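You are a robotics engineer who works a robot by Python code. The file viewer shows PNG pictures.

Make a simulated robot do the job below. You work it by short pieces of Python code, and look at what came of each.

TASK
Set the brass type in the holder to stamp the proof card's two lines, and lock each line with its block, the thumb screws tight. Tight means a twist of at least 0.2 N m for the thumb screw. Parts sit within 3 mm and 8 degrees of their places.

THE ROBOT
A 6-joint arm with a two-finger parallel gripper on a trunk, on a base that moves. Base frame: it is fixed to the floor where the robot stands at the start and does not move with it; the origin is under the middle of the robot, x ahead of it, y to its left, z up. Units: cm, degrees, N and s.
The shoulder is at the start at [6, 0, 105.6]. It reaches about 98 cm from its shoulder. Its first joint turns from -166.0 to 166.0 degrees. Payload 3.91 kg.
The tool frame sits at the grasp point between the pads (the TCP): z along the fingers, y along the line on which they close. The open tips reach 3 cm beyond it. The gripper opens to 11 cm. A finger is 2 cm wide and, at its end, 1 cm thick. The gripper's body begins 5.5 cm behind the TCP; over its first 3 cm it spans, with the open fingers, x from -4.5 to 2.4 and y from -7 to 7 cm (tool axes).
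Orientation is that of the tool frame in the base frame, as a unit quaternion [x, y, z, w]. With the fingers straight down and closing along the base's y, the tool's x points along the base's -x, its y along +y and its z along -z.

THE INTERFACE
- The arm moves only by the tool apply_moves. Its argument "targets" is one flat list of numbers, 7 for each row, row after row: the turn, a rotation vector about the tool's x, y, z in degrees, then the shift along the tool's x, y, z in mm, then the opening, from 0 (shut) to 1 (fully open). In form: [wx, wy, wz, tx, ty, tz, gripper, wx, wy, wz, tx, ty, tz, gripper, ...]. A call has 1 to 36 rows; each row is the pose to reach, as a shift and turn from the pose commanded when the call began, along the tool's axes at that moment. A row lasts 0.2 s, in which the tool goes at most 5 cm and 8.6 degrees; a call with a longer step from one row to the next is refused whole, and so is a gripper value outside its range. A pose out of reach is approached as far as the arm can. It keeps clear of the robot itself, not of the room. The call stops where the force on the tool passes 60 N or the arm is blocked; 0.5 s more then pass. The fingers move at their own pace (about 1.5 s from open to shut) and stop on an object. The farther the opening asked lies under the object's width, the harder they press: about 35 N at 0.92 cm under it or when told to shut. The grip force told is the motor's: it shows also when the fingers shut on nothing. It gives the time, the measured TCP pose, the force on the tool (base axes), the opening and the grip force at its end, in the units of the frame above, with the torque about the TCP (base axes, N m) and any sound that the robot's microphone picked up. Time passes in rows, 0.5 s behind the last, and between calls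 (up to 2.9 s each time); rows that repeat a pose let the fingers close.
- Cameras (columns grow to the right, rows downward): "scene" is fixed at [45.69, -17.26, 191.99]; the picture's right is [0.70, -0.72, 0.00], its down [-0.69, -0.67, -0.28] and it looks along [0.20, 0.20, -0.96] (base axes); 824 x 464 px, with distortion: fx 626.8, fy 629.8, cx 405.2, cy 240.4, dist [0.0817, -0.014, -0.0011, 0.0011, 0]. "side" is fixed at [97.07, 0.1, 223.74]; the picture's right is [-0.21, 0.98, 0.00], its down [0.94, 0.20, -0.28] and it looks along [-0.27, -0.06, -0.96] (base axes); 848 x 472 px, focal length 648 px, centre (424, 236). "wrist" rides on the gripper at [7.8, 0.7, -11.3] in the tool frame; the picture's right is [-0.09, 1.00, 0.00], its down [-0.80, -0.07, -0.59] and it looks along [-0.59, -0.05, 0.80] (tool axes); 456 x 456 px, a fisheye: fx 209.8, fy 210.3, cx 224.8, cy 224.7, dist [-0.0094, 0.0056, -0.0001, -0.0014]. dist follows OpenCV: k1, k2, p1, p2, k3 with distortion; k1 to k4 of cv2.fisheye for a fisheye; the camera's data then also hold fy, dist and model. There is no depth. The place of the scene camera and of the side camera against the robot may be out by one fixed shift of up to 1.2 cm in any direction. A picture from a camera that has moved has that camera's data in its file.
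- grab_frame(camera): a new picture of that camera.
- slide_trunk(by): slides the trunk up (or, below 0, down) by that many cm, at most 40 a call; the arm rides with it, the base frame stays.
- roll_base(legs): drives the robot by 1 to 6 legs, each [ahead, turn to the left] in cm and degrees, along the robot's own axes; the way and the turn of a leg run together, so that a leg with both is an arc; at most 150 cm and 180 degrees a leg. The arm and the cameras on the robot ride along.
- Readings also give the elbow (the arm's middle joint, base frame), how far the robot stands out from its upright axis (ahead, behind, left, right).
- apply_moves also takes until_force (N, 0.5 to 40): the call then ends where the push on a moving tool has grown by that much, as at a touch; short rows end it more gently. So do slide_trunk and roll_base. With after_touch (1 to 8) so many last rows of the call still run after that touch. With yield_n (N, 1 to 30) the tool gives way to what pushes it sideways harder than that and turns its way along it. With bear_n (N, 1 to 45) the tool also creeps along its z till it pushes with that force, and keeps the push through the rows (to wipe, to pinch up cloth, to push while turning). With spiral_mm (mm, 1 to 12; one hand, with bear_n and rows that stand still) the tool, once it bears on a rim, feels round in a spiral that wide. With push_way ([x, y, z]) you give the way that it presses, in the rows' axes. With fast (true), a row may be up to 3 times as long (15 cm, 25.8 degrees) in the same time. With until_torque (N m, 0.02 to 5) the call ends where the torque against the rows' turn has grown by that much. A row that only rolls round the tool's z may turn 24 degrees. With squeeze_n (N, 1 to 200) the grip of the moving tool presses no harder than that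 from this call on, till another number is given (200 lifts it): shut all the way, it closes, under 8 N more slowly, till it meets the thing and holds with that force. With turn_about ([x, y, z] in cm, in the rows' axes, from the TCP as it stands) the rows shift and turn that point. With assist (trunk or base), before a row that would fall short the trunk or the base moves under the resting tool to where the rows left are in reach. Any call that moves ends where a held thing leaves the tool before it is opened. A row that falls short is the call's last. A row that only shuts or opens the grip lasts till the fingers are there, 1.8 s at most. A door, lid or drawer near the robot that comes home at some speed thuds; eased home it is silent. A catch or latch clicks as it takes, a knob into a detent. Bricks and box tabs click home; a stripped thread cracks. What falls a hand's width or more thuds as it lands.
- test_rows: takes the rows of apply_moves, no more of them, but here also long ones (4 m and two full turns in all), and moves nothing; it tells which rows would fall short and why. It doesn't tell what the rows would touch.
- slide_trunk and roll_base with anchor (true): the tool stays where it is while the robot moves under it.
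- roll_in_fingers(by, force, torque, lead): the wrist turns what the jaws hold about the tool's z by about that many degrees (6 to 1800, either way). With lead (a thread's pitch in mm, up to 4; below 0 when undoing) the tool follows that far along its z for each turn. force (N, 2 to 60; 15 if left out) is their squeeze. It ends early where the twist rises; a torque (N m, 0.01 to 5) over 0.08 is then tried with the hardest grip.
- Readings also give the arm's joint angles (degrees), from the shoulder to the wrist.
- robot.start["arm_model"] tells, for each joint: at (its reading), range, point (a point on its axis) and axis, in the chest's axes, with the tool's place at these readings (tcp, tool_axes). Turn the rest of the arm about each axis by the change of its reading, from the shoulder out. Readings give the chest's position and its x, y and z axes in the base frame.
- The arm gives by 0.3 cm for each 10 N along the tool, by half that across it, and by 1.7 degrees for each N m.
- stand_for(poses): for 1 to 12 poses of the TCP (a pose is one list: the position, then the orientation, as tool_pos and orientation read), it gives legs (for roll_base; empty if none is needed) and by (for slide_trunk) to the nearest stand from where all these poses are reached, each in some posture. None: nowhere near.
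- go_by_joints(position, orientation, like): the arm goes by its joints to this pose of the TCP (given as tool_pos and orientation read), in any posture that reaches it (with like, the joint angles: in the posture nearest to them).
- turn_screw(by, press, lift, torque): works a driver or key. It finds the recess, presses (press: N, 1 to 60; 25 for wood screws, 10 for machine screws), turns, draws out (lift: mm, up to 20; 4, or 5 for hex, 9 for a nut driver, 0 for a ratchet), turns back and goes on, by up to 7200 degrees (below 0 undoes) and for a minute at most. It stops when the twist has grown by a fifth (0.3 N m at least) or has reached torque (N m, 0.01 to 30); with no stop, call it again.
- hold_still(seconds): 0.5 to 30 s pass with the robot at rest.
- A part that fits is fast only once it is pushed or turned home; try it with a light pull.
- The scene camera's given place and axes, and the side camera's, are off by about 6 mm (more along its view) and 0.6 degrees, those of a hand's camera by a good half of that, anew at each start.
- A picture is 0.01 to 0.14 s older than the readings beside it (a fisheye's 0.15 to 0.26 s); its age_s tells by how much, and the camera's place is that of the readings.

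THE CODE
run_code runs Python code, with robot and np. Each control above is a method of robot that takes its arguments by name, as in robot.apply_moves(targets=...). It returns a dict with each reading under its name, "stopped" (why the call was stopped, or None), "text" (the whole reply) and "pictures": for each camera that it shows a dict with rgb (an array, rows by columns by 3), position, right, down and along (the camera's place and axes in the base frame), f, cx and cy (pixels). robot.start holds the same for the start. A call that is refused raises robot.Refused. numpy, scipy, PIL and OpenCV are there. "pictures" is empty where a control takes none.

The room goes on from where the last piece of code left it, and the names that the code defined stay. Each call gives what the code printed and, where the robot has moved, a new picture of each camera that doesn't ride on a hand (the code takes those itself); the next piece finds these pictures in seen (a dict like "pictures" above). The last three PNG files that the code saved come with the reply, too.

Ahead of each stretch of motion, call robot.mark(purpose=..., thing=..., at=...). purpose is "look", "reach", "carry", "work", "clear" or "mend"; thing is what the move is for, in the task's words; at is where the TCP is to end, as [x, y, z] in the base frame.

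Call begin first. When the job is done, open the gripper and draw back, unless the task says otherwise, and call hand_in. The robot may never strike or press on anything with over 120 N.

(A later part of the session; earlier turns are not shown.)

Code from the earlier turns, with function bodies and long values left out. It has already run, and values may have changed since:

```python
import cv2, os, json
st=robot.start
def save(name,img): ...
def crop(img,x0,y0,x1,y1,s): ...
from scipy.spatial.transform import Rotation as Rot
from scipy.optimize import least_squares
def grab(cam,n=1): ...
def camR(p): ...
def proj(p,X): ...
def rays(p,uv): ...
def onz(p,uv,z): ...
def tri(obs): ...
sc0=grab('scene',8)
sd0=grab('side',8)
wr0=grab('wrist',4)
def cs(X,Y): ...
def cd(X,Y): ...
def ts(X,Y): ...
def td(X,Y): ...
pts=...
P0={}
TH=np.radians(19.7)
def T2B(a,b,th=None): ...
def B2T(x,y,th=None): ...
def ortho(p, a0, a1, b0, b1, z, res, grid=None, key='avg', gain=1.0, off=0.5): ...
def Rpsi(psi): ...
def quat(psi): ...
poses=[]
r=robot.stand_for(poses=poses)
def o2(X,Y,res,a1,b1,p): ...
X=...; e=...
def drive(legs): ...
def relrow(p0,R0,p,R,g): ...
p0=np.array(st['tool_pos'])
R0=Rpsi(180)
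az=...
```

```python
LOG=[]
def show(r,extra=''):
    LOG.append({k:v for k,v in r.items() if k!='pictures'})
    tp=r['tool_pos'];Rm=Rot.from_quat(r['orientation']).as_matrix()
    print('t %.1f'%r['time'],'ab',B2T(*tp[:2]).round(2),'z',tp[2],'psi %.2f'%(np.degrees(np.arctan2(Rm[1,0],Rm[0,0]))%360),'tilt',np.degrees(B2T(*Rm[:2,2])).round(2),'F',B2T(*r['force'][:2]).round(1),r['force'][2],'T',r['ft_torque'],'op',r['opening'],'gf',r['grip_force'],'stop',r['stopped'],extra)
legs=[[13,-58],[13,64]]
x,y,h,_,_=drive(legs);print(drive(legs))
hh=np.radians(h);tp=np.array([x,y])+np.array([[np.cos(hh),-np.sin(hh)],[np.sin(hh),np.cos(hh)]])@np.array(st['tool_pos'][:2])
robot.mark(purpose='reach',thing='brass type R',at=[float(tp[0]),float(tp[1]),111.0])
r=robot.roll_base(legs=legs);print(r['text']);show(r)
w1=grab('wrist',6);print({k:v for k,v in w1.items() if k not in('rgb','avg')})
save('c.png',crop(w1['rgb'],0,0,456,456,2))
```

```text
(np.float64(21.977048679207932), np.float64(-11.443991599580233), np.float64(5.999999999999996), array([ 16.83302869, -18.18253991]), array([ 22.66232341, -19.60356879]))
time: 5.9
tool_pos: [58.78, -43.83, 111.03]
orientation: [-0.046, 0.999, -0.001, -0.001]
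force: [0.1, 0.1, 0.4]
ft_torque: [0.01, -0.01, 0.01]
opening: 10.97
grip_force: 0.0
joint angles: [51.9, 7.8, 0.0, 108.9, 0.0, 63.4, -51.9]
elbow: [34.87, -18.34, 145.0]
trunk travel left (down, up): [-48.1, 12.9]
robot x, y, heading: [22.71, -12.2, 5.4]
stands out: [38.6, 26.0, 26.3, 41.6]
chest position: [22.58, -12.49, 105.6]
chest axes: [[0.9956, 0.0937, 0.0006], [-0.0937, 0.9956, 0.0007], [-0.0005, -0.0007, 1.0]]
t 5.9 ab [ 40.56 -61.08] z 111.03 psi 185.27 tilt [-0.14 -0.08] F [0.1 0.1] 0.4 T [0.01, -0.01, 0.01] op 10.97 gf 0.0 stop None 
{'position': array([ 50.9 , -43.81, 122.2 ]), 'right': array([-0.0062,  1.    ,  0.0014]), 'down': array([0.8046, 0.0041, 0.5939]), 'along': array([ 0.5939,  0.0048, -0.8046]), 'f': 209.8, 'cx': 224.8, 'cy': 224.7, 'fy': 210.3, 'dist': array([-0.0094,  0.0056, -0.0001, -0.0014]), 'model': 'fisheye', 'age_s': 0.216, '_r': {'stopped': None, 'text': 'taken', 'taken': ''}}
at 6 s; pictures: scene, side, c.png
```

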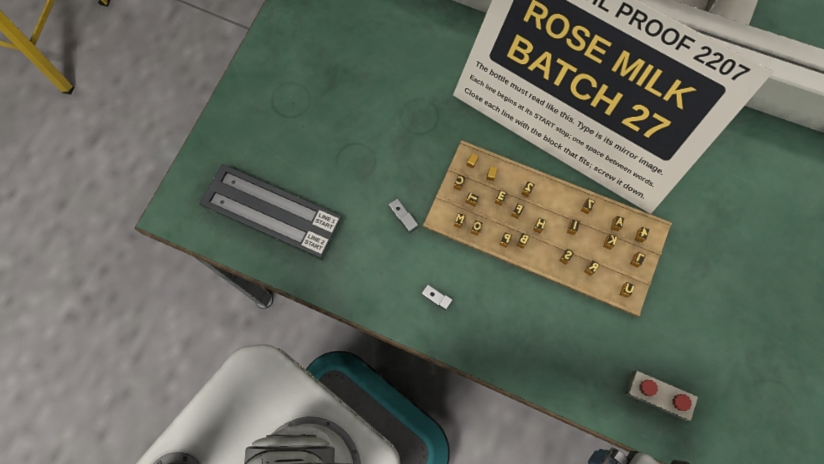

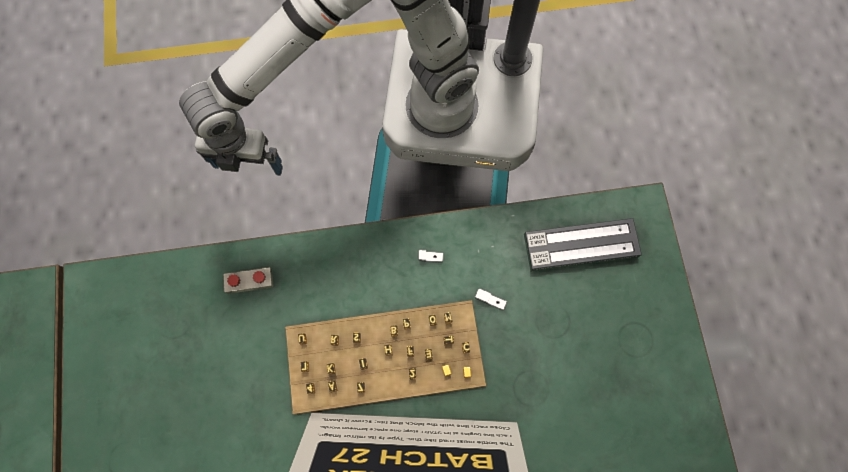

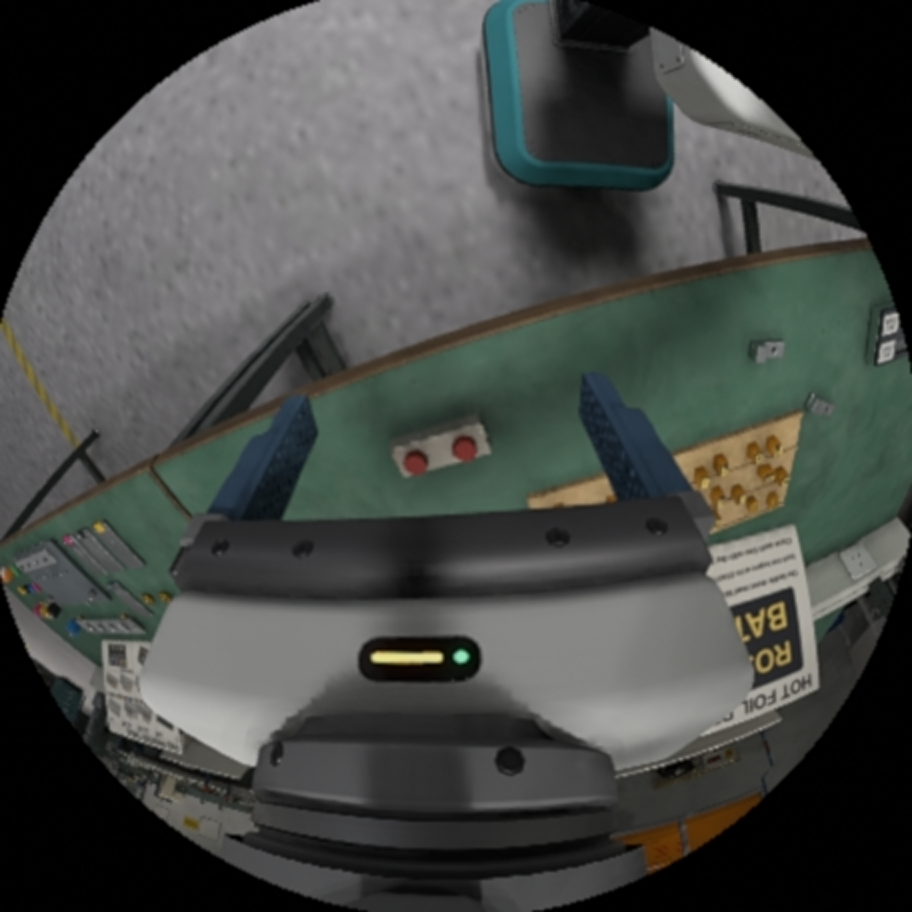

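```python
CMD={'p':np.array([58.77,-43.80,110.99]),'R':Rpsi(185.36),'g':1.0}
def psi_of(R): return np.degrees(np.arctan2(R[1,0],R[0,0]))%360
def cur():
    return np.r_[B2T(*CMD['p'][:2]),CMD['p'][2],psi_of(CMD['R'])]
def W(q): return np.r_[T2B(q[0],q[1]),q[2]]
def sm(u):
    u=np.clip(u,0,1); return u*u*(3-2*u)
def trap(u,f=0.3):
    u=np.clip(u,0,1); v=1/(1-f)
    return np.where(u<f,v*u*u/(2*f),np.where(u>1-f,1-v*(1-u)**2/(2*f),v*(u-f/2)))
def mkrows(Q,G):
    rows=[]
    for q,g in zip(Q,G): rows+=relrow(CMD['p'],CMD['R'],W(q),Rpsi(q[3]),g)
    return rows
def run(Q,G,quiet=False,**kw):
    Q=np.atleast_2d(np.array(Q,float)); G=np.broadcast_to(np.array(G,float),(len(Q),))
    r=robot.apply_moves(targets=mkrows(Q,G),**kw)
    if r['stopped'] is None and not any(k in kw for k in('bear_n','yield_n')):
        CMD['p']=W(Q[-1]);CMD['R']=Rpsi(Q[-1][3])
    else:
        CMD['p']=np.array(r['tool_pos'],float);CMD['R']=Rpsi(psi_of(Rot.from_quat(r['orientation']).as_matrix()))
        print('TEXT',r['text'])
    CMD['g']=float(G[-1]);CMD['r']=r
    show(r,'cmd '+str(cur().round(2)))
    return r
def line(q1,n=None,q0=None,vmax=4.5,wmax=8.2,f=0.3):
    q0=cur() if q0 is None else np.array(q0,float); q1=np.array(q1,float); d=q1-q0
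    if n is None: n=int(np.ceil(max(np.linalg.norm(d[:3])/vmax,abs(d[3])/wmax,0.01)/(1-f)))
    return q0+trap(np.arange(1,n+1)/n,f)[:,None]*d
VIEWS={}
def look(name,n=6):
    p=grab('wrist',n); p['cmd']=cur(); p['meas']={k:v for k,v in CMD['r'].items() if k!='pictures'}; VIEWS[name]=p; return p
CMD['r']=r; w1['cmd']=cur(); w1['meas']={k:v for k,v in r.items() if k!='pictures'}; VIEWS['w1']=w1
OP=lambda cm: cm/11.0
qR=np.array([73.0,-49.5,98.5,102.0])
robot.mark(purpose='reach',thing='brass type R',at=W([73,-49.5,93.2]).tolist())
q0=cur(); qm=q0+0.6*(qR-q0)
Q=line(qm); run(Q,np.linspace(0.9,OP(3.4),len(Q))); w2=look('w2')
run(line(qR),OP(3.4)); w3=look('w3')
for w in (w2,w3): print({k:v for k,v in w.items() if k in('position','right','down','along')}, w['meas']['tool_pos'])
save('a.png',crop(w2['rgb'],0,0,456,300,3));save('b.png',crop(w3['rgb'],0,0,456,300,3))
```

```text
t 8.1 ab [ 60.17 -53.93] z 103.47 psi 135.23 tilt [-0.25  0.07] F [-0.4  0.4] 0.0 T [0.0, 0.03, -0.01] op 3.38 gf 0.0 stop None cmd [ 60.03 -54.12 103.5  135.34]
t 9.8 ab [ 73.15 -49.27] z 98.51 psi 102.18 tilt [-0.1  -0.06] F [0.3 0.1] -0.4 T [-0.03, -0.01, 0.01] op 3.38 gf 0.1 stop None cmd [ 73.  -49.5  98.5 102. ]
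{'position': array([ 69.91, -24.44, 114.72]), 'right': array([ 0.7637,  0.6456, -0.0022]), 'down': array([ 0.5208, -0.614 ,  0.5931]), 'along': array([ 0.3816, -0.454 , -0.8051])} [74.83, -30.49, 103.47]
{'position': array([ 84.51, -13.88, 109.8 ]), 'right': array([9.926e-01, 1.213e-01, 1.000e-04]), 'down': array([ 0.0974, -0.798 ,  0.5947]), 'along': array([ 0.0723, -0.5903, -0.804 ])} [85.48, -21.73, 98.51]
at 10 s; pictures: scene, side, a.png, b.png
```

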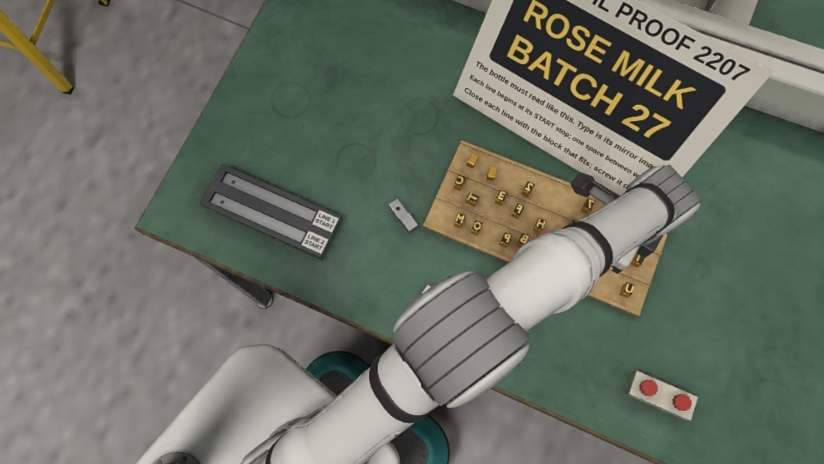

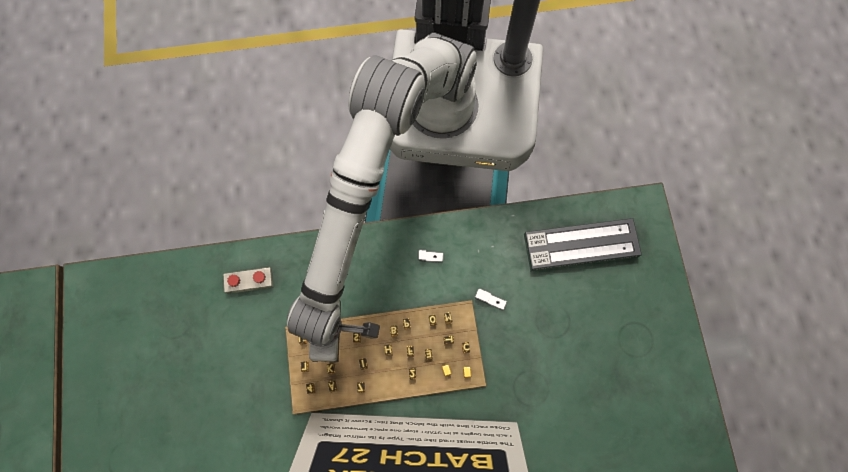

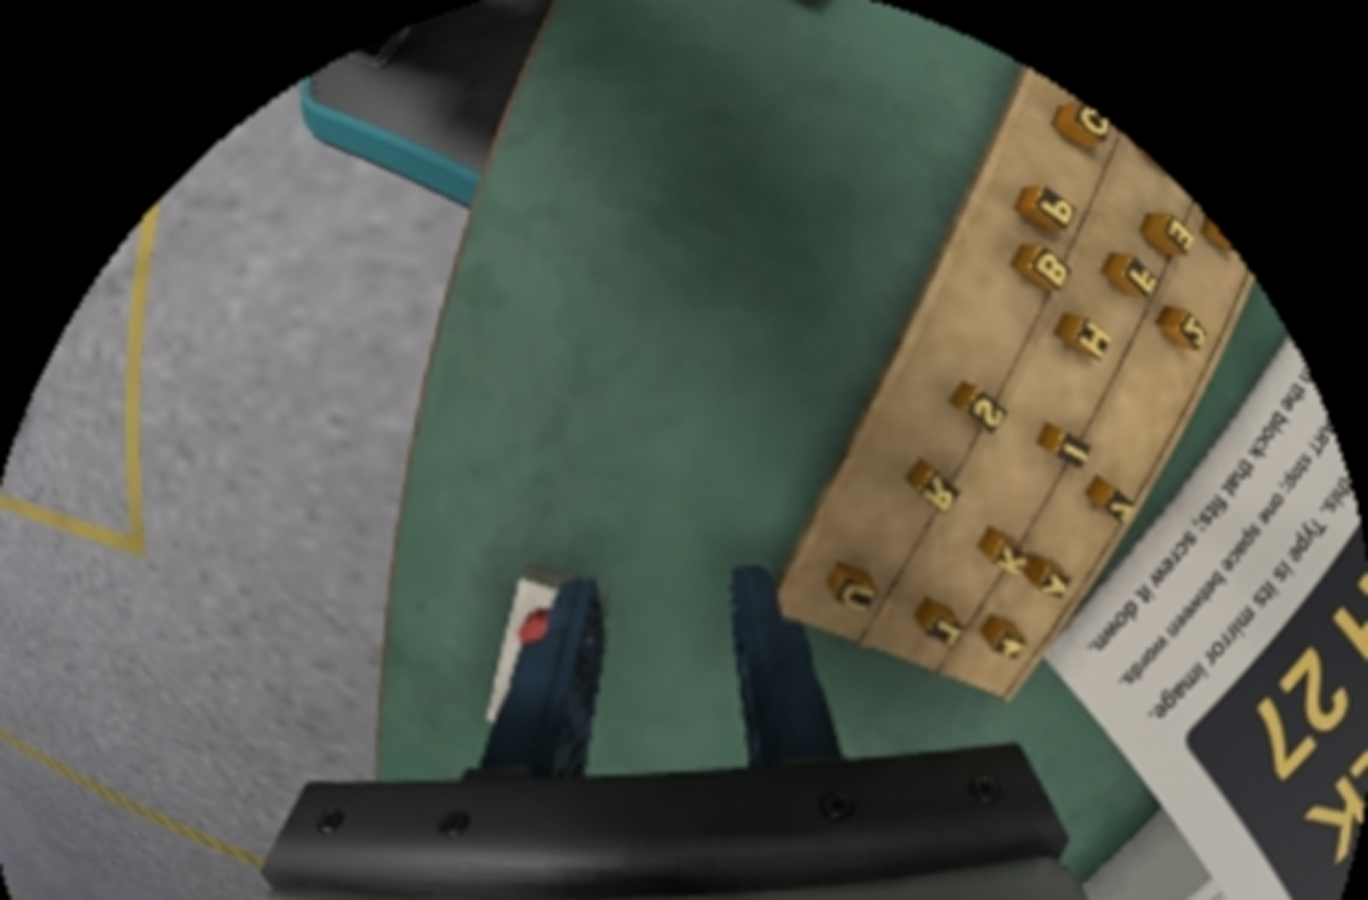

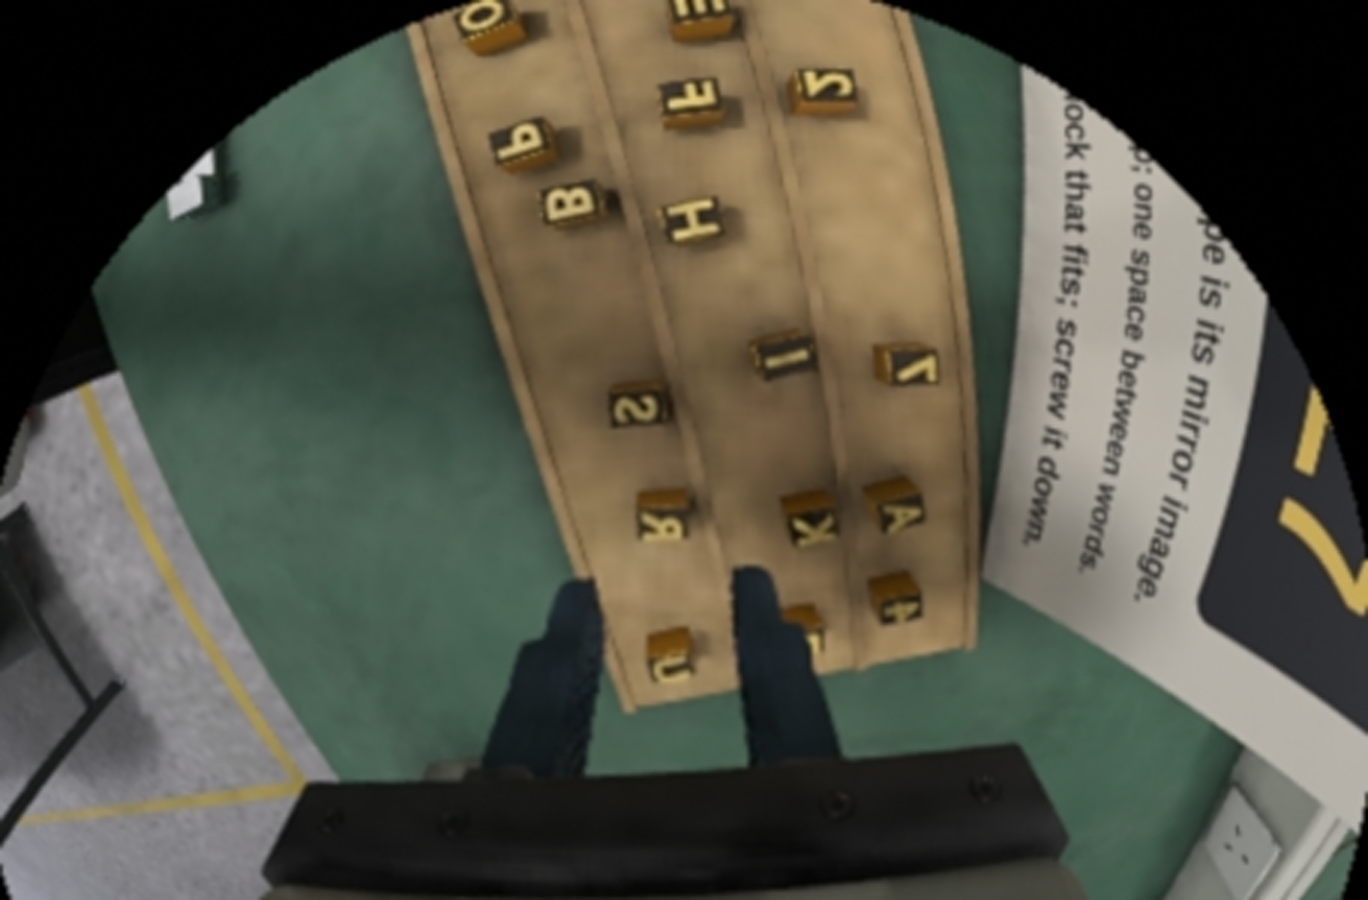

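```python
f3=lambda X,Y:(X/3,Y/3)
obs={'R':((938,494),(663,527)),'S':((986,412),(636,410)),'H':((1094,341),(692,218)),'B':((1052,268),(570,203)),'K':((1012,559),(813,531)),'I':((1074,449),(786,358)),'7':((1118,506),(916,368)),'2':((1191,332),(828,85)),'U':((856,596),(671,668)),'F':((1141,280),(692,96)),'trayNR':((781,610),(626,712)),'trayFR':((1010,700),(977,648))}
for k,(a,b) in obs.items():
    X,e=tri([(w2,f3(*a)),(w3,f3(*b))]);print(k,B2T(*X[:2]).round(2),X[2].round(2),np.round(e,2))
save('a.png',ortho(w3,69,86,-57,-32,90.7,56,1,gain=1.4))
save('b.png',crop(w3['rgb'],150,110,330,270,7))
```

```text
R [ 72.43 -50.78] 87.73 [0.12 0.12]
S [ 72.55 -46.11] 87.83 [0.12 0.12]
H [ 75.9  -39.97] 88.06 [0.18 0.18]
B [ 72.22 -38.35] 87.99 [0.07 0.07]
K [ 77.99 -51.92] 88.09 [0.1 0.1]
I [ 77.99 -45.27] 87.89 [0.09 0.09]
7 [ 82.75 -46.33] 87.67 [0.14 0.14]
2 [ 81.26 -35.79] 88.0 [0.14 0.14]
U [ 71.26 -57.3 ] 87.72 [0.14 0.14]
F [ 76.84 -35.66] 88.11 [0.15 0.15]
trayNR [ 68.41 -59.96] 86.79 [0.1 0.1]
trayFR [ 86.08 -60.64] 85.92 [0.09 0.09]
at 10 s; pictures: a.png, b.png
```

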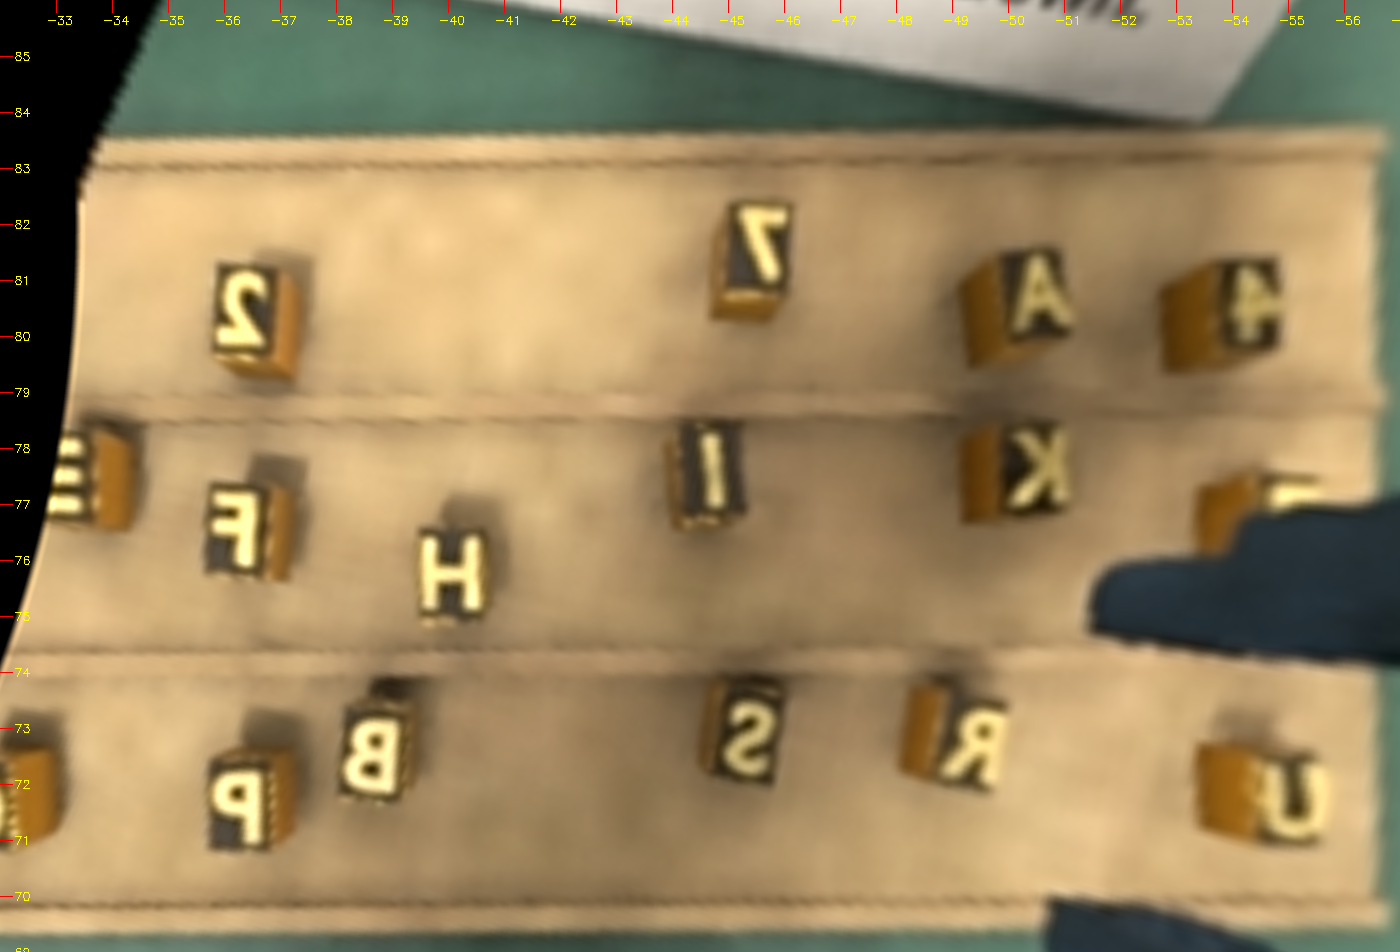

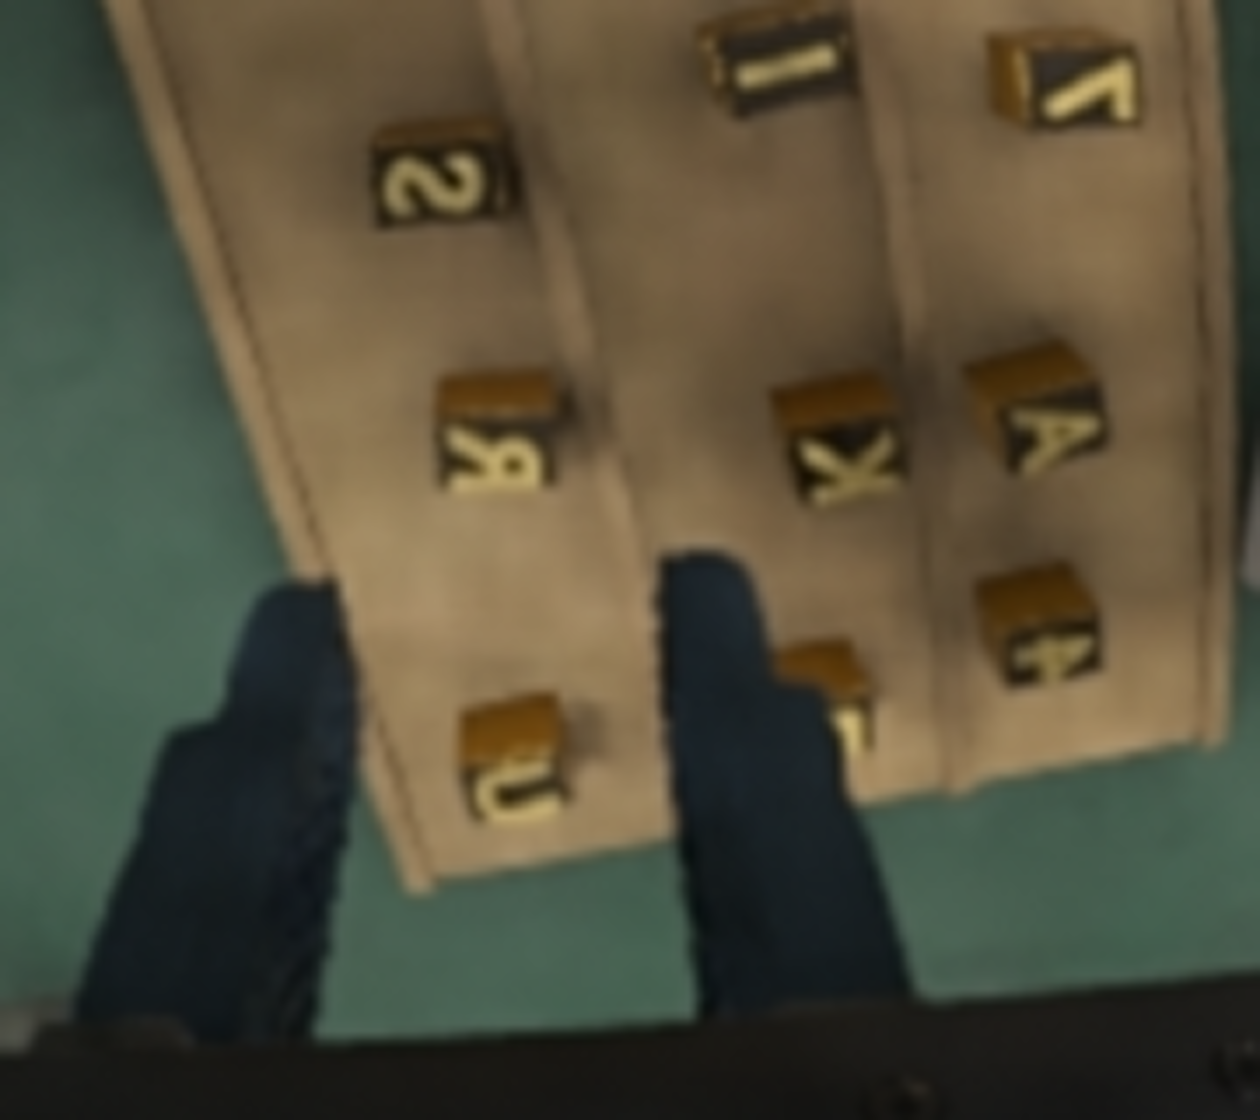

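```python
from PIL import ImageFont, ImageDraw
for fn in ['LiberationSans-Bold.ttf','Arial Bold.ttf','arialbd.ttf','Arimo-Bold.ttf','DejaVuSans-Bold.ttf','FreeSansBold.ttf']:
    try: ImageFont.truetype(fn,100); print('have',fn)
    except Exception as e: print('no',fn)
def gam(im,g=0.55): return (255*(np.clip(im,0,255)/255.)**g).astype(np.uint8)
save('a.png',np.hstack([gam(crop(w1['avg'],95,180,175,270,8)),gam(crop(w1['avg'],275,180,355,270,8))]))
save('b.png',gam(crop(w2['avg'],150,175,290,270,10)))
save('c.png',gam(crop(w3['avg'],150,175,290,270,10)))
for w in (wr0,w1,w2,w3):
    m=w.get('meas',st);Rm=Rot.from_quat(m['orientation']).as_matrix()
    print((Rm.T@(w['position']-np.array(m['tool_pos']))).round(3),(camR(w)@Rm).round(4).tolist())
```

```text
no LiberationSans-Bold.ttf
no Arial Bold.ttf
no arialbd.ttf
no Arimo-Bold.ttf
no DejaVuSans-Bold.ttf
no FreeSansBold.ttf
[  7.92   0.84 -11.3 ] [[-0.0878, 0.9961, -0.0001], [-0.8007, -0.0707, -0.5949], [-0.5926, -0.0522, 0.8038]]
[  7.868   0.723 -11.155] [[-0.0857, 0.9963, -0.0035], [-0.8003, -0.071, -0.5954], [-0.5935, -0.0483, 0.8034]]
[  7.787   0.792 -11.23 ] [[-0.0874, 0.9962, -0.0014], [-0.8004, -0.0711, -0.5952], [-0.593, -0.0509, 0.8036]]
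[  7.864   0.69  -11.301] [[-0.0908, 0.9959, -0.0016], [-0.8014, -0.074, -0.5936], [-0.5912, -0.0527, 0.8048]]
at 10 s; pictures: a.png, b.png, c.png
```

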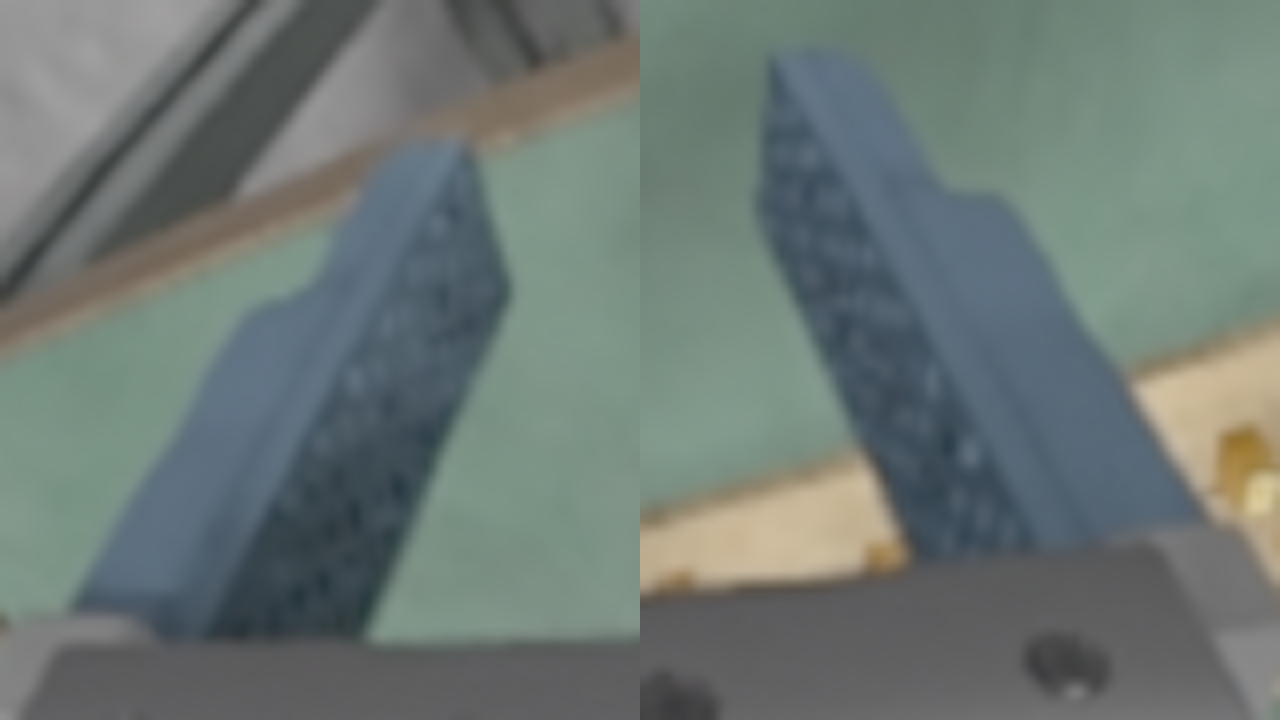

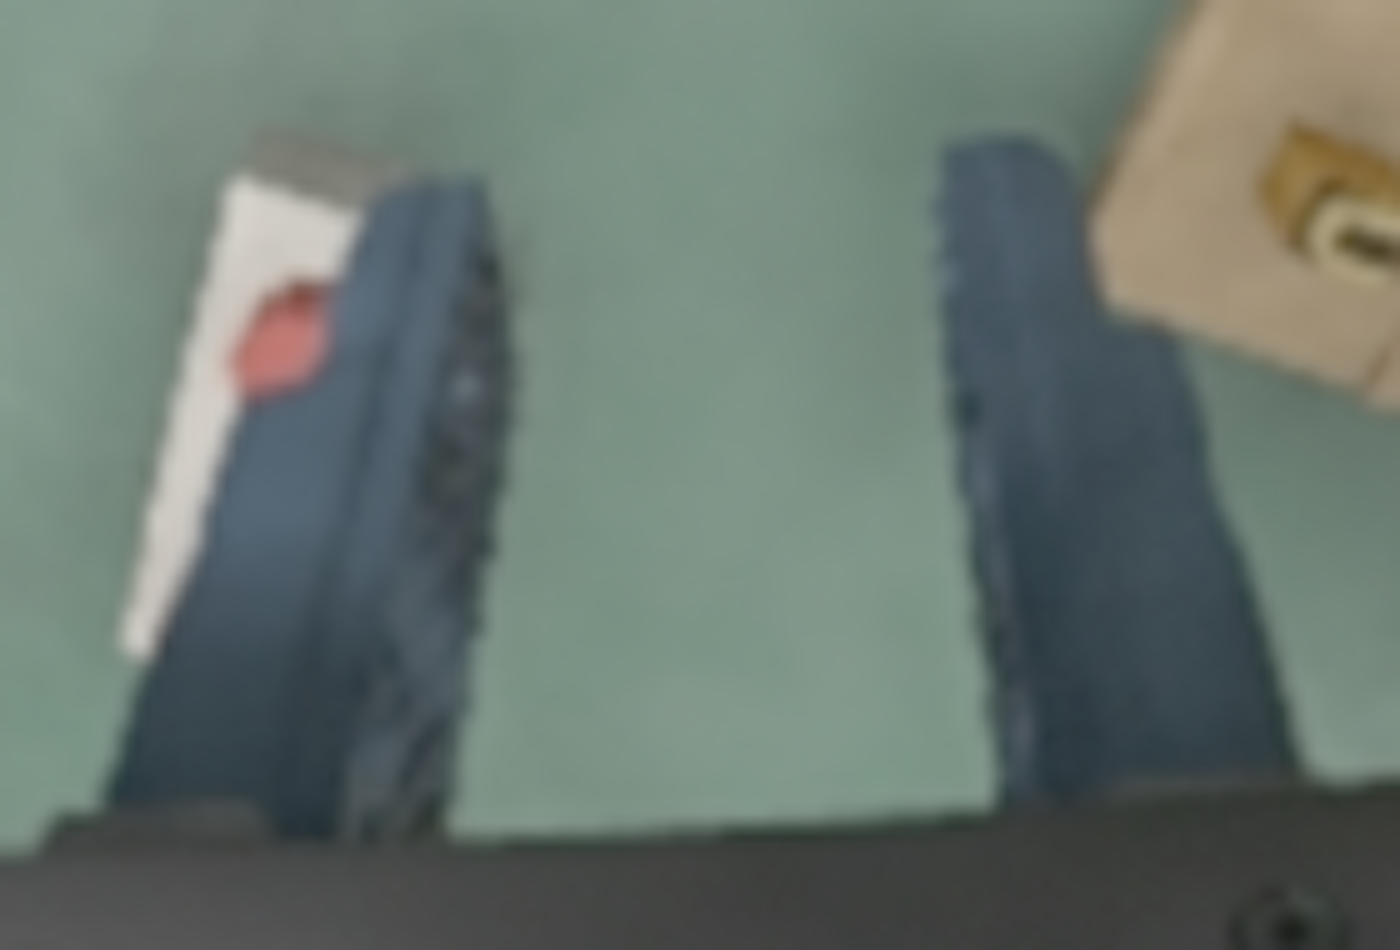

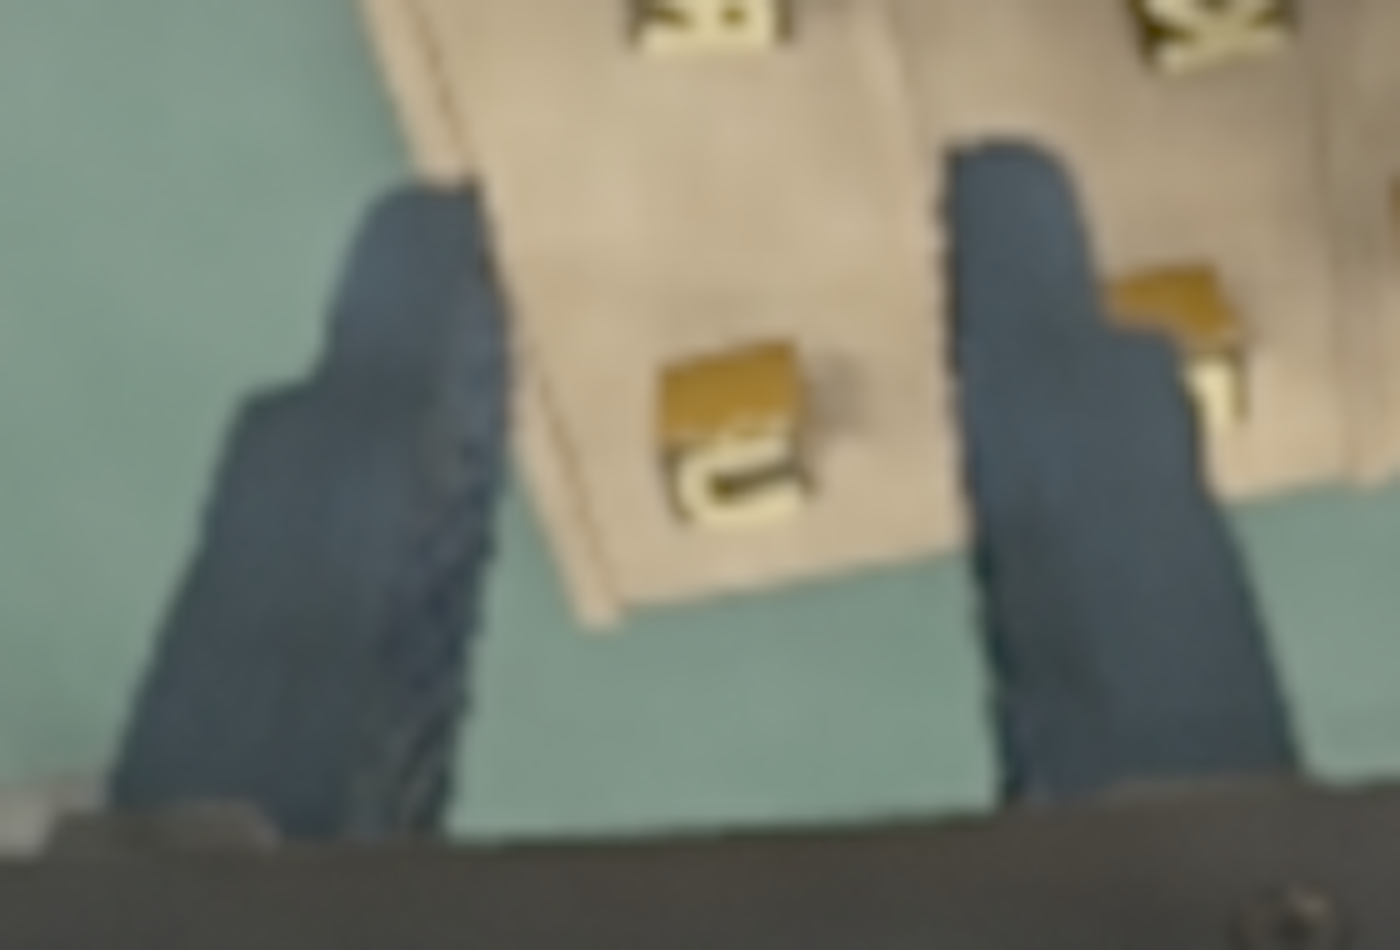

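```python
HE0_p=np.array([7.84,0.74,-11.28]); HE0_R=camR(wr0)@Rpsi(180)   # rows: camera axes in tool frame
def tool_from_cam(p):
    Rt=camR(p).T@HE0_R; return p['position']-Rt@HE0_p,Rt
def tool_est(p):
    pc,Rc=tool_from_cam(p); m=p['meas']; Rm=Rot.from_quat(m['orientation']).as_matrix()
    R=Rot.from_matrix([Rc,Rm]).mean().as_matrix(); return (pc+np.array(m['tool_pos']))/2,R
wr0['meas']={k:v for k,v in st.items() if k!='pictures'}; VIEWS['wr0']=wr0
INTR=('f','fy','cx','cy','dist','model')
def mkcam(p,pos,Rw):
    c={k:p[k] for k in INTR if k in p}; c.update(position=pos,right=Rw[0],down=Rw[1],along=Rw[2])
    for k in('avg','rgb'):
        if k in p:c[k]=p[k]
    return c
def rv(v): return Rot.from_rotvec(np.radians(v)).as_matrix()
def fixedcam(p,e): return mkcam(p,p['position']+e[:3],camR(p)@rv(e[3:6]).T)
def wristcam(p,he,pt,Rt): return mkcam(p,pt+Rt@(HE0_p+he[:3]),HE0_R@rv(he[3:6]).T@Rt.T)
def so(X,Y): return proj(sc0,[*T2B(110-Y/13,30-X/13),89.5])[0]
def do(X,Y): return proj(sd0,[*T2B(110-Y/8,40-X/8),89.5])[0]
OBS=[]
for k,(a,b) in obs.items(): OBS+=[['w2',k,f3(*a),.5],['w3',k,f3(*b),.5]]
for k,a,b in [('P',(1057,211),(519,141)),('A',(1054,580),(902,516)),('4',(1011,645),(902,608))]: OBS+=[['w2',k,f3(*a),.5],['w3',k,f3(*b),.5]]
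OBS+=[['w2','L',f3(945,630),.7],['w2','E',f3(1181,236),.5],['w2','scrA',f3(533,627),1.0]]
sct={'C':(248,302),'T':(312,386),'E':(458,379),'F':(543,443),'2':(596,337),'H':(656,518),'M':(250,493),'O':(336,532),'P':(486,588),'B':(570,594),'I':(826,526),'7':(899,417),'S':(791,675),'R':(919,730),'K':(1010,600),'A':(1046,507),'4':(1168,560),'L':(1153,686),'U':(1098,842)}
sdt={'C':(173,467),'T':(277,514),'E':(398,430),'F':(508,447),'2':(496,310),'H':(641,452),'M':(281,647),'O':(375,634),'P':(530,609),'B':(607,570),'I':(793,370),'7':(806,226),'S':(832,526),'R':(965,512),'K':(987,339),'A':(977,236),'4':(1109,222),'L':(1143,353),'U':(1159,519)}
for k in sct: OBS+=[['sc',k,ts(*sct[k]),.5],['sd',k,td(*sdt[k]),.5]]
LET=list(sct)
for k,n in [('hole1','hole1'),('hole2','hole2'),('H_farL','H_farL'),('H_nearL','H_nearL'),('H_farR','H_farR'),('H_nearR','H_nearR'),('l1_farR','l1_farR'),('l1_nearR','l1_nearR'),('l2_farR','l2_farR'),('l2_nearR','l2_nearR'),('longhole','longhole'),('shorthole','shorthole'),('tray_farL','trayFL'),('tray_nearL','trayNL'),('tray_farR','trayFR'),('tray_nearR','trayNR'),('sp1','sp1'),('sp2','sp2')]:
    OBS+=[['sc',n,pts[k][0],.6],['sd',n,pts[k][1],.6]]
OBS+=[['sc','scrA',(615+34.3,355+32.8),.4],['sc','scrB',(615+68.0,355+47.4),.4],['sd','scrA',(210+585/12,255+263/12),.4],['sd','scrB',(210+281/12,255+305/12),.4],
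      ['w1','scrA',(465/2,449/2),.6],['w1','scrB',(416/2,463/2),.6],['w1','trayNR',(527/2,496/2),.8],['w1','trayNL',(803/2,410/2),.8],['w1','shorthole',(772/2,351/2),1.],
      ['sc','cardBR',so(1109,309),.6],['sd','cardBR',do(758,185),.6],['w3','cardBR',f3(984,578),.7],['w2','cardBR',f3(1043,657),.7],
      ['sc','cardBL',so(593,221),.6],['sd','cardBL',do(434,129),.6],['w1','cardBL',(794/2,526/2),.8]]
FING=[(10.97,-1,+1,(95+467/8,180+138/8)),(10.97,-1,-1,(95+513/8,180+290/8)),(10.97,1,1,(275+(770-640)/8,180+53/8)),(10.97,1,-1,(275+(755-640)/8,180+205/8)),
      (3.38,-1,1,(150+48.3,175+17.8)),(3.38,1,1,(150+94.2,175+14.5)),(3.38,-1,-1,(150+52,175+34.5))]
CAL={}
def BA(OBS,groups,verbose=True,spose=(0.04,0.08)):
    vs=sorted({o[0] for o in OBS}-{'sc','sd'}); names=sorted({o[1] for o in OBS})
    TE={v:tool_est(VIEWS[v]) for v in vs}
    def cams(x):
        C={'sc':fixedcam(sc0,x[0:6]),'sd':fixedcam(sd0,x[6:12])}
        for i,v in enumerate(vs):
            e=x[22+6*i:28+6*i]; C[v]=wristcam(VIEWS[v],x[12:18],TE[v][0]+e[:3],rv(e[3:])@TE[v][1])
        return C
    n0=22+6*len(vs); x0=np.zeros(n0+3*len(names)); x0[18]=1.0
    if 'x' in CAL: x0[:22]=CAL['x'][:22]
    C=cams(x0)
    for j,nm in enumerate(names):
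        oo=[(C[o[0]],o[2]) for o in OBS if o[1]==nm]
        x0[n0+3*j:n0+3*j+3]=tri(oo)[0] if len(oo)>1 else onz(*oo[0],88)[0]
    idx={v:[i for i,o in enumerate(OBS) if o[0]==v] for v in ['sc','sd']+vs}
    pi={nm:j for j,nm in enumerate(names)}; UV=np.array([o[2] for o in OBS],float); SG=np.array([o[3] for o in OBS]); PI=np.array([pi[o[1]] for o in OBS])
    def res(x,raw=False):
        C=cams(x);X=x[n0:].reshape(-1,3);E=np.zeros_like(UV)
        for v,ii in idx.items():
            if ii: E[ii]=proj(C[v],X[PI[ii]])-UV[ii]+(x[20:22] if v in vs else 0)
        ct=wristcam(w1,x[12:18],np.zeros(3),np.eye(3))
        F=proj(ct,[[sx*x[18],sy*(op/2+x[19]),3] for op,sy,sx,uv in FING])+x[20:22]-np.array([f[3] for f in FING])
        if raw: return E,F
        out=[(E/SG[:,None]).ravel(),F.ravel()/.4,x[0:3]/1.0,x[3:6]/.5,x[6:9]/1.0,x[9:12]/.5,x[12:15]/.3,x[15:18]/.3,[(x[18]-1)/.05,x[19]/.03],x[20:22]/.4]
        for i in range(len(vs)): out+=[x[22+6*i:25+6*i]/spose[0],x[25+6*i:28+6*i]/spose[1]]
        for g in groups:
            zz=np.array([X[pi[k],2] for k in g if k in pi]); out.append((zz-zz.mean())/.02)
        return np.concatenate(out)
    s=least_squares(res,x0,loss='soft_l1',f_scale=2); x=s.x; cov=np.linalg.pinv(s.jac.T@s.jac); sd=np.sqrt(np.diag(cov))
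    C=cams(x)
    for v in vs: C[v]['cx']+=x[20];C[v]['cy']+=x[21]
    CAL.update(x=x,C=C,he=x[12:18],pp=x[20:22],X={nm:x[n0+3*j:n0+3*j+3] for nm,j in pi.items()},sd={nm:sd[n0+3*j:n0+3*j+3] for nm,j in pi.items()})
    E,F=res(x,True)
    if verbose:
        print('sc',x[:6].round(2),'sd',x[6:12].round(2));print('he',x[12:18].round(3),'+-',sd[12:18].round(3),'fing',x[18:22].round(3))
        for i,v in enumerate(vs): print(v,x[22+6*i:28+6*i].round(3))
        for v,ii in idx.items():
            if ii: print(v,'rms',np.sqrt((E[ii]**2).mean()).round(2),[(OBS[i][1],E[i].round(1).tolist()) for i in ii if np.abs(E[i]).max()>1.0])
        print('F',F.round(2).tolist())
GR=[LET,['sp1','sp2'],['scrA','scrB'],['trayFL','trayNL','trayFR','trayNR'],['H_farL','H_nearL','H_farR','H_nearR','l1_farR','l1_nearR','l2_farR','l2_nearR'],['hole1','hole2'],['cardBL','cardBR'],['longhole','shorthole']]
BA(OBS,GR)
def plist(keys=None):
    for k,X in CAL['X'].items():
        if keys is None or k in keys: print(k,B2T(*X[:2]).round(2),X[2].round(2),'+-',CAL['sd'][k].round(2))
plist()
```

```text
sc [-1.02 -0.77  0.87  0.07  0.29 -0.23] sd [ 0.17 -0.7  -0.85 -0.25 -0.15 -0.01]
he [ 0.435  0.185 -0.133  0.009 -0.074 -0.169] +- [0.072 0.047 0.088 0.159 0.187 0.135] fing [0.884 0.049 0.053 0.122]
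w1 [-0.005  0.012 -0.009  0.002  0.021  0.003]
w2 [-0.007 -0.009  0.016 -0.032 -0.002  0.075]
w3 [ 0.013 -0.001 -0.007 -0.002 -0.003 -0.04 ]
sc rms 0.23 []
sd rms 0.23 []
w1 rms 0.71 [('trayNR', [0.8, 1.2]), ('trayNL', [-0.7, 1.1]), ('cardBL', [-0.7, -1.0])]
w2 rms 0.99 [('trayNR', [-3.4, 0.4]), ('A', [0.2, 1.0]), ('scrA', [3.6, 2.9])]
w3 rms 0.27 []
F [[0.1, 0.04], [-0.35, -1.03], [0.01, 0.06], [0.21, 0.16], [0.48, -0.13], [-0.64, -0.3], [0.01, 2.16]]
2 [ 81.6  -35.14] 87.64 +- [0.08 0.1  0.12]
4 [ 81.85 -56.03] 87.64 +- [0.08 0.08 0.12]
7 [ 83.01 -45.87] 87.64 +- [0.08 0.08 0.12]
A [ 81.96 -51.62] 87.64 +- [0.08 0.08 0.12]
B [ 72.37 -37.82] 87.64 +- [0.07 0.09 0.12]
C [ 77.79 -23.36] 87.64 +- [0.12 0.14 0.12]
E [ 78.16 -31.27] 87.64 +- [0.1  0.12 0.12]
F [ 77.1  -34.97] 87.64 +- [0.07 0.1  0.12]
H [ 76.16 -39.44] 87.64 +- [0.07 0.09 0.12]
H_farL [63.23 17.11] 86.93 +- [0.21 0.3  0.27]
H_farR [63.21 -6.88] 86.93 +- [0.16 0.2  0.27]
H_nearL [54.92 17.19] 86.93 +- [0.22 0.3  0.27]
H_nearR [54.88 -6.92] 86.93 +- [0.17 0.21 0.27]
I [ 78.27 -44.88] 87.64 +- [0.07 0.08 0.12]
K [ 78.36 -51.65] 87.64 +- [0.07 0.08 0.12]
L [ 77.33 -56.93] 87.64 +- [0.09 0.09 0.12]
M [ 71.18 -26.2 ] 87.64 +- [0.11 0.13 0.12]
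O [ 71.14 -29.51] 87.64 +- [0.1  0.12 0.12]
P [ 71.33 -35.06] 87.64 +- [0.07 0.09 0.12]
R [ 72.65 -50.38] 87.64 +- [0.06 0.07 0.12]
S [ 72.75 -45.71] 87.64 +- [0.06 0.07 0.12]
T [ 75.76 -26.68] 87.64 +- [0.11 0.13 0.12]
U [ 71.48 -57.01] 87.64 +- [0.06 0.08 0.12]
cardBL [ 94.   -15.19] 85.39 +- [0.17 0.19 0.22]
cardBR [ 86.78 -56.66] 85.39 +- [0.12 0.1  0.22]
hole1 [61.14 13.99] 86.31 +- [0.21 0.3  0.38]
hole2 [56.91 13.98] 86.31 +- [0.21 0.3  0.38]
l1_farR [62.2  -2.35] 86.93 +- [0.17 0.22 0.27]
l1_nearR [60.15 -2.38] 86.93 +- [0.17 0.22 0.27]
l2_farR [57.94 -2.34] 86.93 +- [0.17 0.22 0.27]
l2_nearR [55.89 -2.32] 86.93 +- [0.17 0.22 0.27]
longhole [ 69.07 -15.11] 85.5 +- [0.14 0.18 0.26]
scrA [ 57.27 -64.95] 87.78 +- [0.1  0.09 0.18]
scrB [ 57.36 -70.38] 87.78 +- [0.11 0.1  0.18]
shorthole [ 57.31 -27.07] 85.5 +- [0.12 0.14 0.26]
sp1 [ 82.79 -23.83] 86.92 +- [0.14 0.15 0.28]
sp2 [ 81.92 -28.01] 86.92 +- [0.13 0.14 0.28]
trayFL [ 85.94 -20.4 ] 85.75 +- [0.14 0.16 0.16]
trayFR [ 86.39 -60.36] 85.75 +- [0.11 0.1  0.16]
trayNL [ 67.99 -20.52] 85.75 +- [0.13 0.16 0.16]
trayNR [ 68.42 -60.44] 85.75 +- [0.07 0.1  0.16]
at 10 s; pictures: none, as the robot has not moved
```

```python
OBS=[o for o in OBS if not(o[0]=='w2' and o[1] in('trayNR','scrA'))]
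FING=FING[:6]
BA(OBS,GR)
from scipy.ndimage import map_coordinates, gaussian_filter
def Wp(P):
    P=np.atleast_2d(P); xy=T2B(P[:,0],P[:,1]); return np.c_[xy[0],xy[1],P[:,2]]
def Tp(X):
    X=np.atleast_2d(X); ab=B2T(X[:,0],X[:,1]); return np.c_[ab[0],ab[1],X[:,2]]
def boxc(a,b,yaw,d,w,z0,z1):
    c,s=np.cos(np.radians(yaw)),np.sin(np.radians(yaw))
    return Wp(np.array([[a+c*i*d/2-s*j*w/2,b+s*i*d/2+c*j*w/2,z] for z in(z0,z1) for i,j in((-1,-1),(1,-1),(1,1),(-1,1))]))
BE=[(0,1),(1,2),(2,3),(3,0),(4,5),(5,6),(6,7),(7,4),(0,4),(1,5),(2,6),(3,7)]
BF=[(0,1,5,4),(1,2,6,5),(2,3,7,6),(3,0,4,7),(4,5,6,7),(3,2,1,0)]
def visfaces(cam,V):
    c=V.mean(0); return [i for i,f in enumerate(BF) if np.dot(V[list(f)].mean(0)-c,cam['position']-V[list(f)].mean(0))>0]
def visedges(cam,V):
    vf=visfaces(cam,V); return [(V[i],V[j]) for i,j in BE if any(i in BF[f] and j in BF[f] for f in vf)]
def overlay(cam,segs,x0,y0,x1,y1,s,g=0.7,col=(0,255,255)):
    x0,y0=max(0,int(x0)),max(0,int(y0))
    im=gam(crop(cam['avg'],x0,y0,int(x1),int(y1),s),g).copy()
    for A,B in segs:
        uv=(proj(cam,A+np.linspace(0,1,12)[:,None]*(B-A))-[x0,y0])*s-.5
        cv2.polylines(im,[np.round(uv*16).astype(np.int32)],False,col,1,cv2.LINE_AA,4)
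    return im
def render_cov(cam,boxes,x0,y0,x1,y1,ss=6,sig=0.7):
    # coverage maps of each visible face, painter's order as given
    H,Wd=(y1-y0),(x1-x0); idm=np.zeros((H*ss,Wd*ss),np.uint8); n=0; keys=[]
    for bi,V in enumerate(boxes):
        for f in visfaces(cam,V):
            n+=1; keys.append((bi,f)); uv=(proj(cam,V[list(BF[f])])-[x0,y0])*ss-.5
            cv2.fillConvexPoly(idm,np.round(uv*64).astype(np.int32),n,cv2.LINE_8,6)
    return idm,keys
def softpoly(uv,xs,ys,sig):
    from scipy.special import ndtr
    c=uv.mean(0); out=1.
    for i in range(len(uv)):
        p,q=uv[i],uv[(i+1)%len(uv)]; n=np.array([q[1]-p[1],p[0]-q[0]]); n/=np.linalg.norm(n)+1e-12
        if n@(c-p)<0:n=-n
        out=out*ndtr(((xs-p[0])*n[0]+(ys-p[1])*n[1])/sig)
    return out
TY={}
yaw0={'R':-12,'S':-9,'H':0,'B':-10,'K':0,'I':5,'7':-5,'2':-3,'U':-3,'F':-3,'P':0,'A':10,'4':3,'L':-3,'E':0,'T':90,'C':0,'M':3,'O':0,'sp1':-3,'sp2':8}
for k in yaw0: TY[k]=[*B2T(*CAL['X'][k][:2]),yaw0[k]]
C=CAL['C']
segs=lambda cam:[e for k,t in TY.items() for e in visedges(cam,boxc(*t,2.0,1.4,85.5,87.5))]
save('a.png',overlay(C['w3'],segs(C['w3']),195,105,325,235,10))
save('b.png',overlay(C['w2'],segs(C['w2']),295,70,415,210,10))
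```

```text
sc [-0.92 -0.66  1.02  0.01  0.37 -0.23] sd [ 0.19 -0.61 -0.71 -0.28 -0.15 -0.01]
he [ 0.464  0.197 -0.12   0.005 -0.089 -0.115] +- [0.074 0.047 0.091 0.157 0.187 0.134] fing [0.915 0.05  0.09  0.12 ]
w1 [-0.004  0.008 -0.007 -0.008  0.019  0.007]
w2 [-0.009  0.001  0.007 -0.016 -0.002  0.062]
w3 [ 0.014 -0.008 -0.    -0.015 -0.001 -0.033]
sc rms 0.23 []
sd rms 0.22 []
w1 rms 0.63 [('cardBL', [-0.5, -1.2])]
w2 rms 0.38 [('A', [0.2, 1.1])]
w3 rms 0.26 []
F [[0.02, 0.12], [-0.22, -0.35], [0.04, 0.01], [0.2, 0.76], [0.41, -0.09], [-0.66, -0.3]]
at 10 s; pictures: a.png, b.png
```

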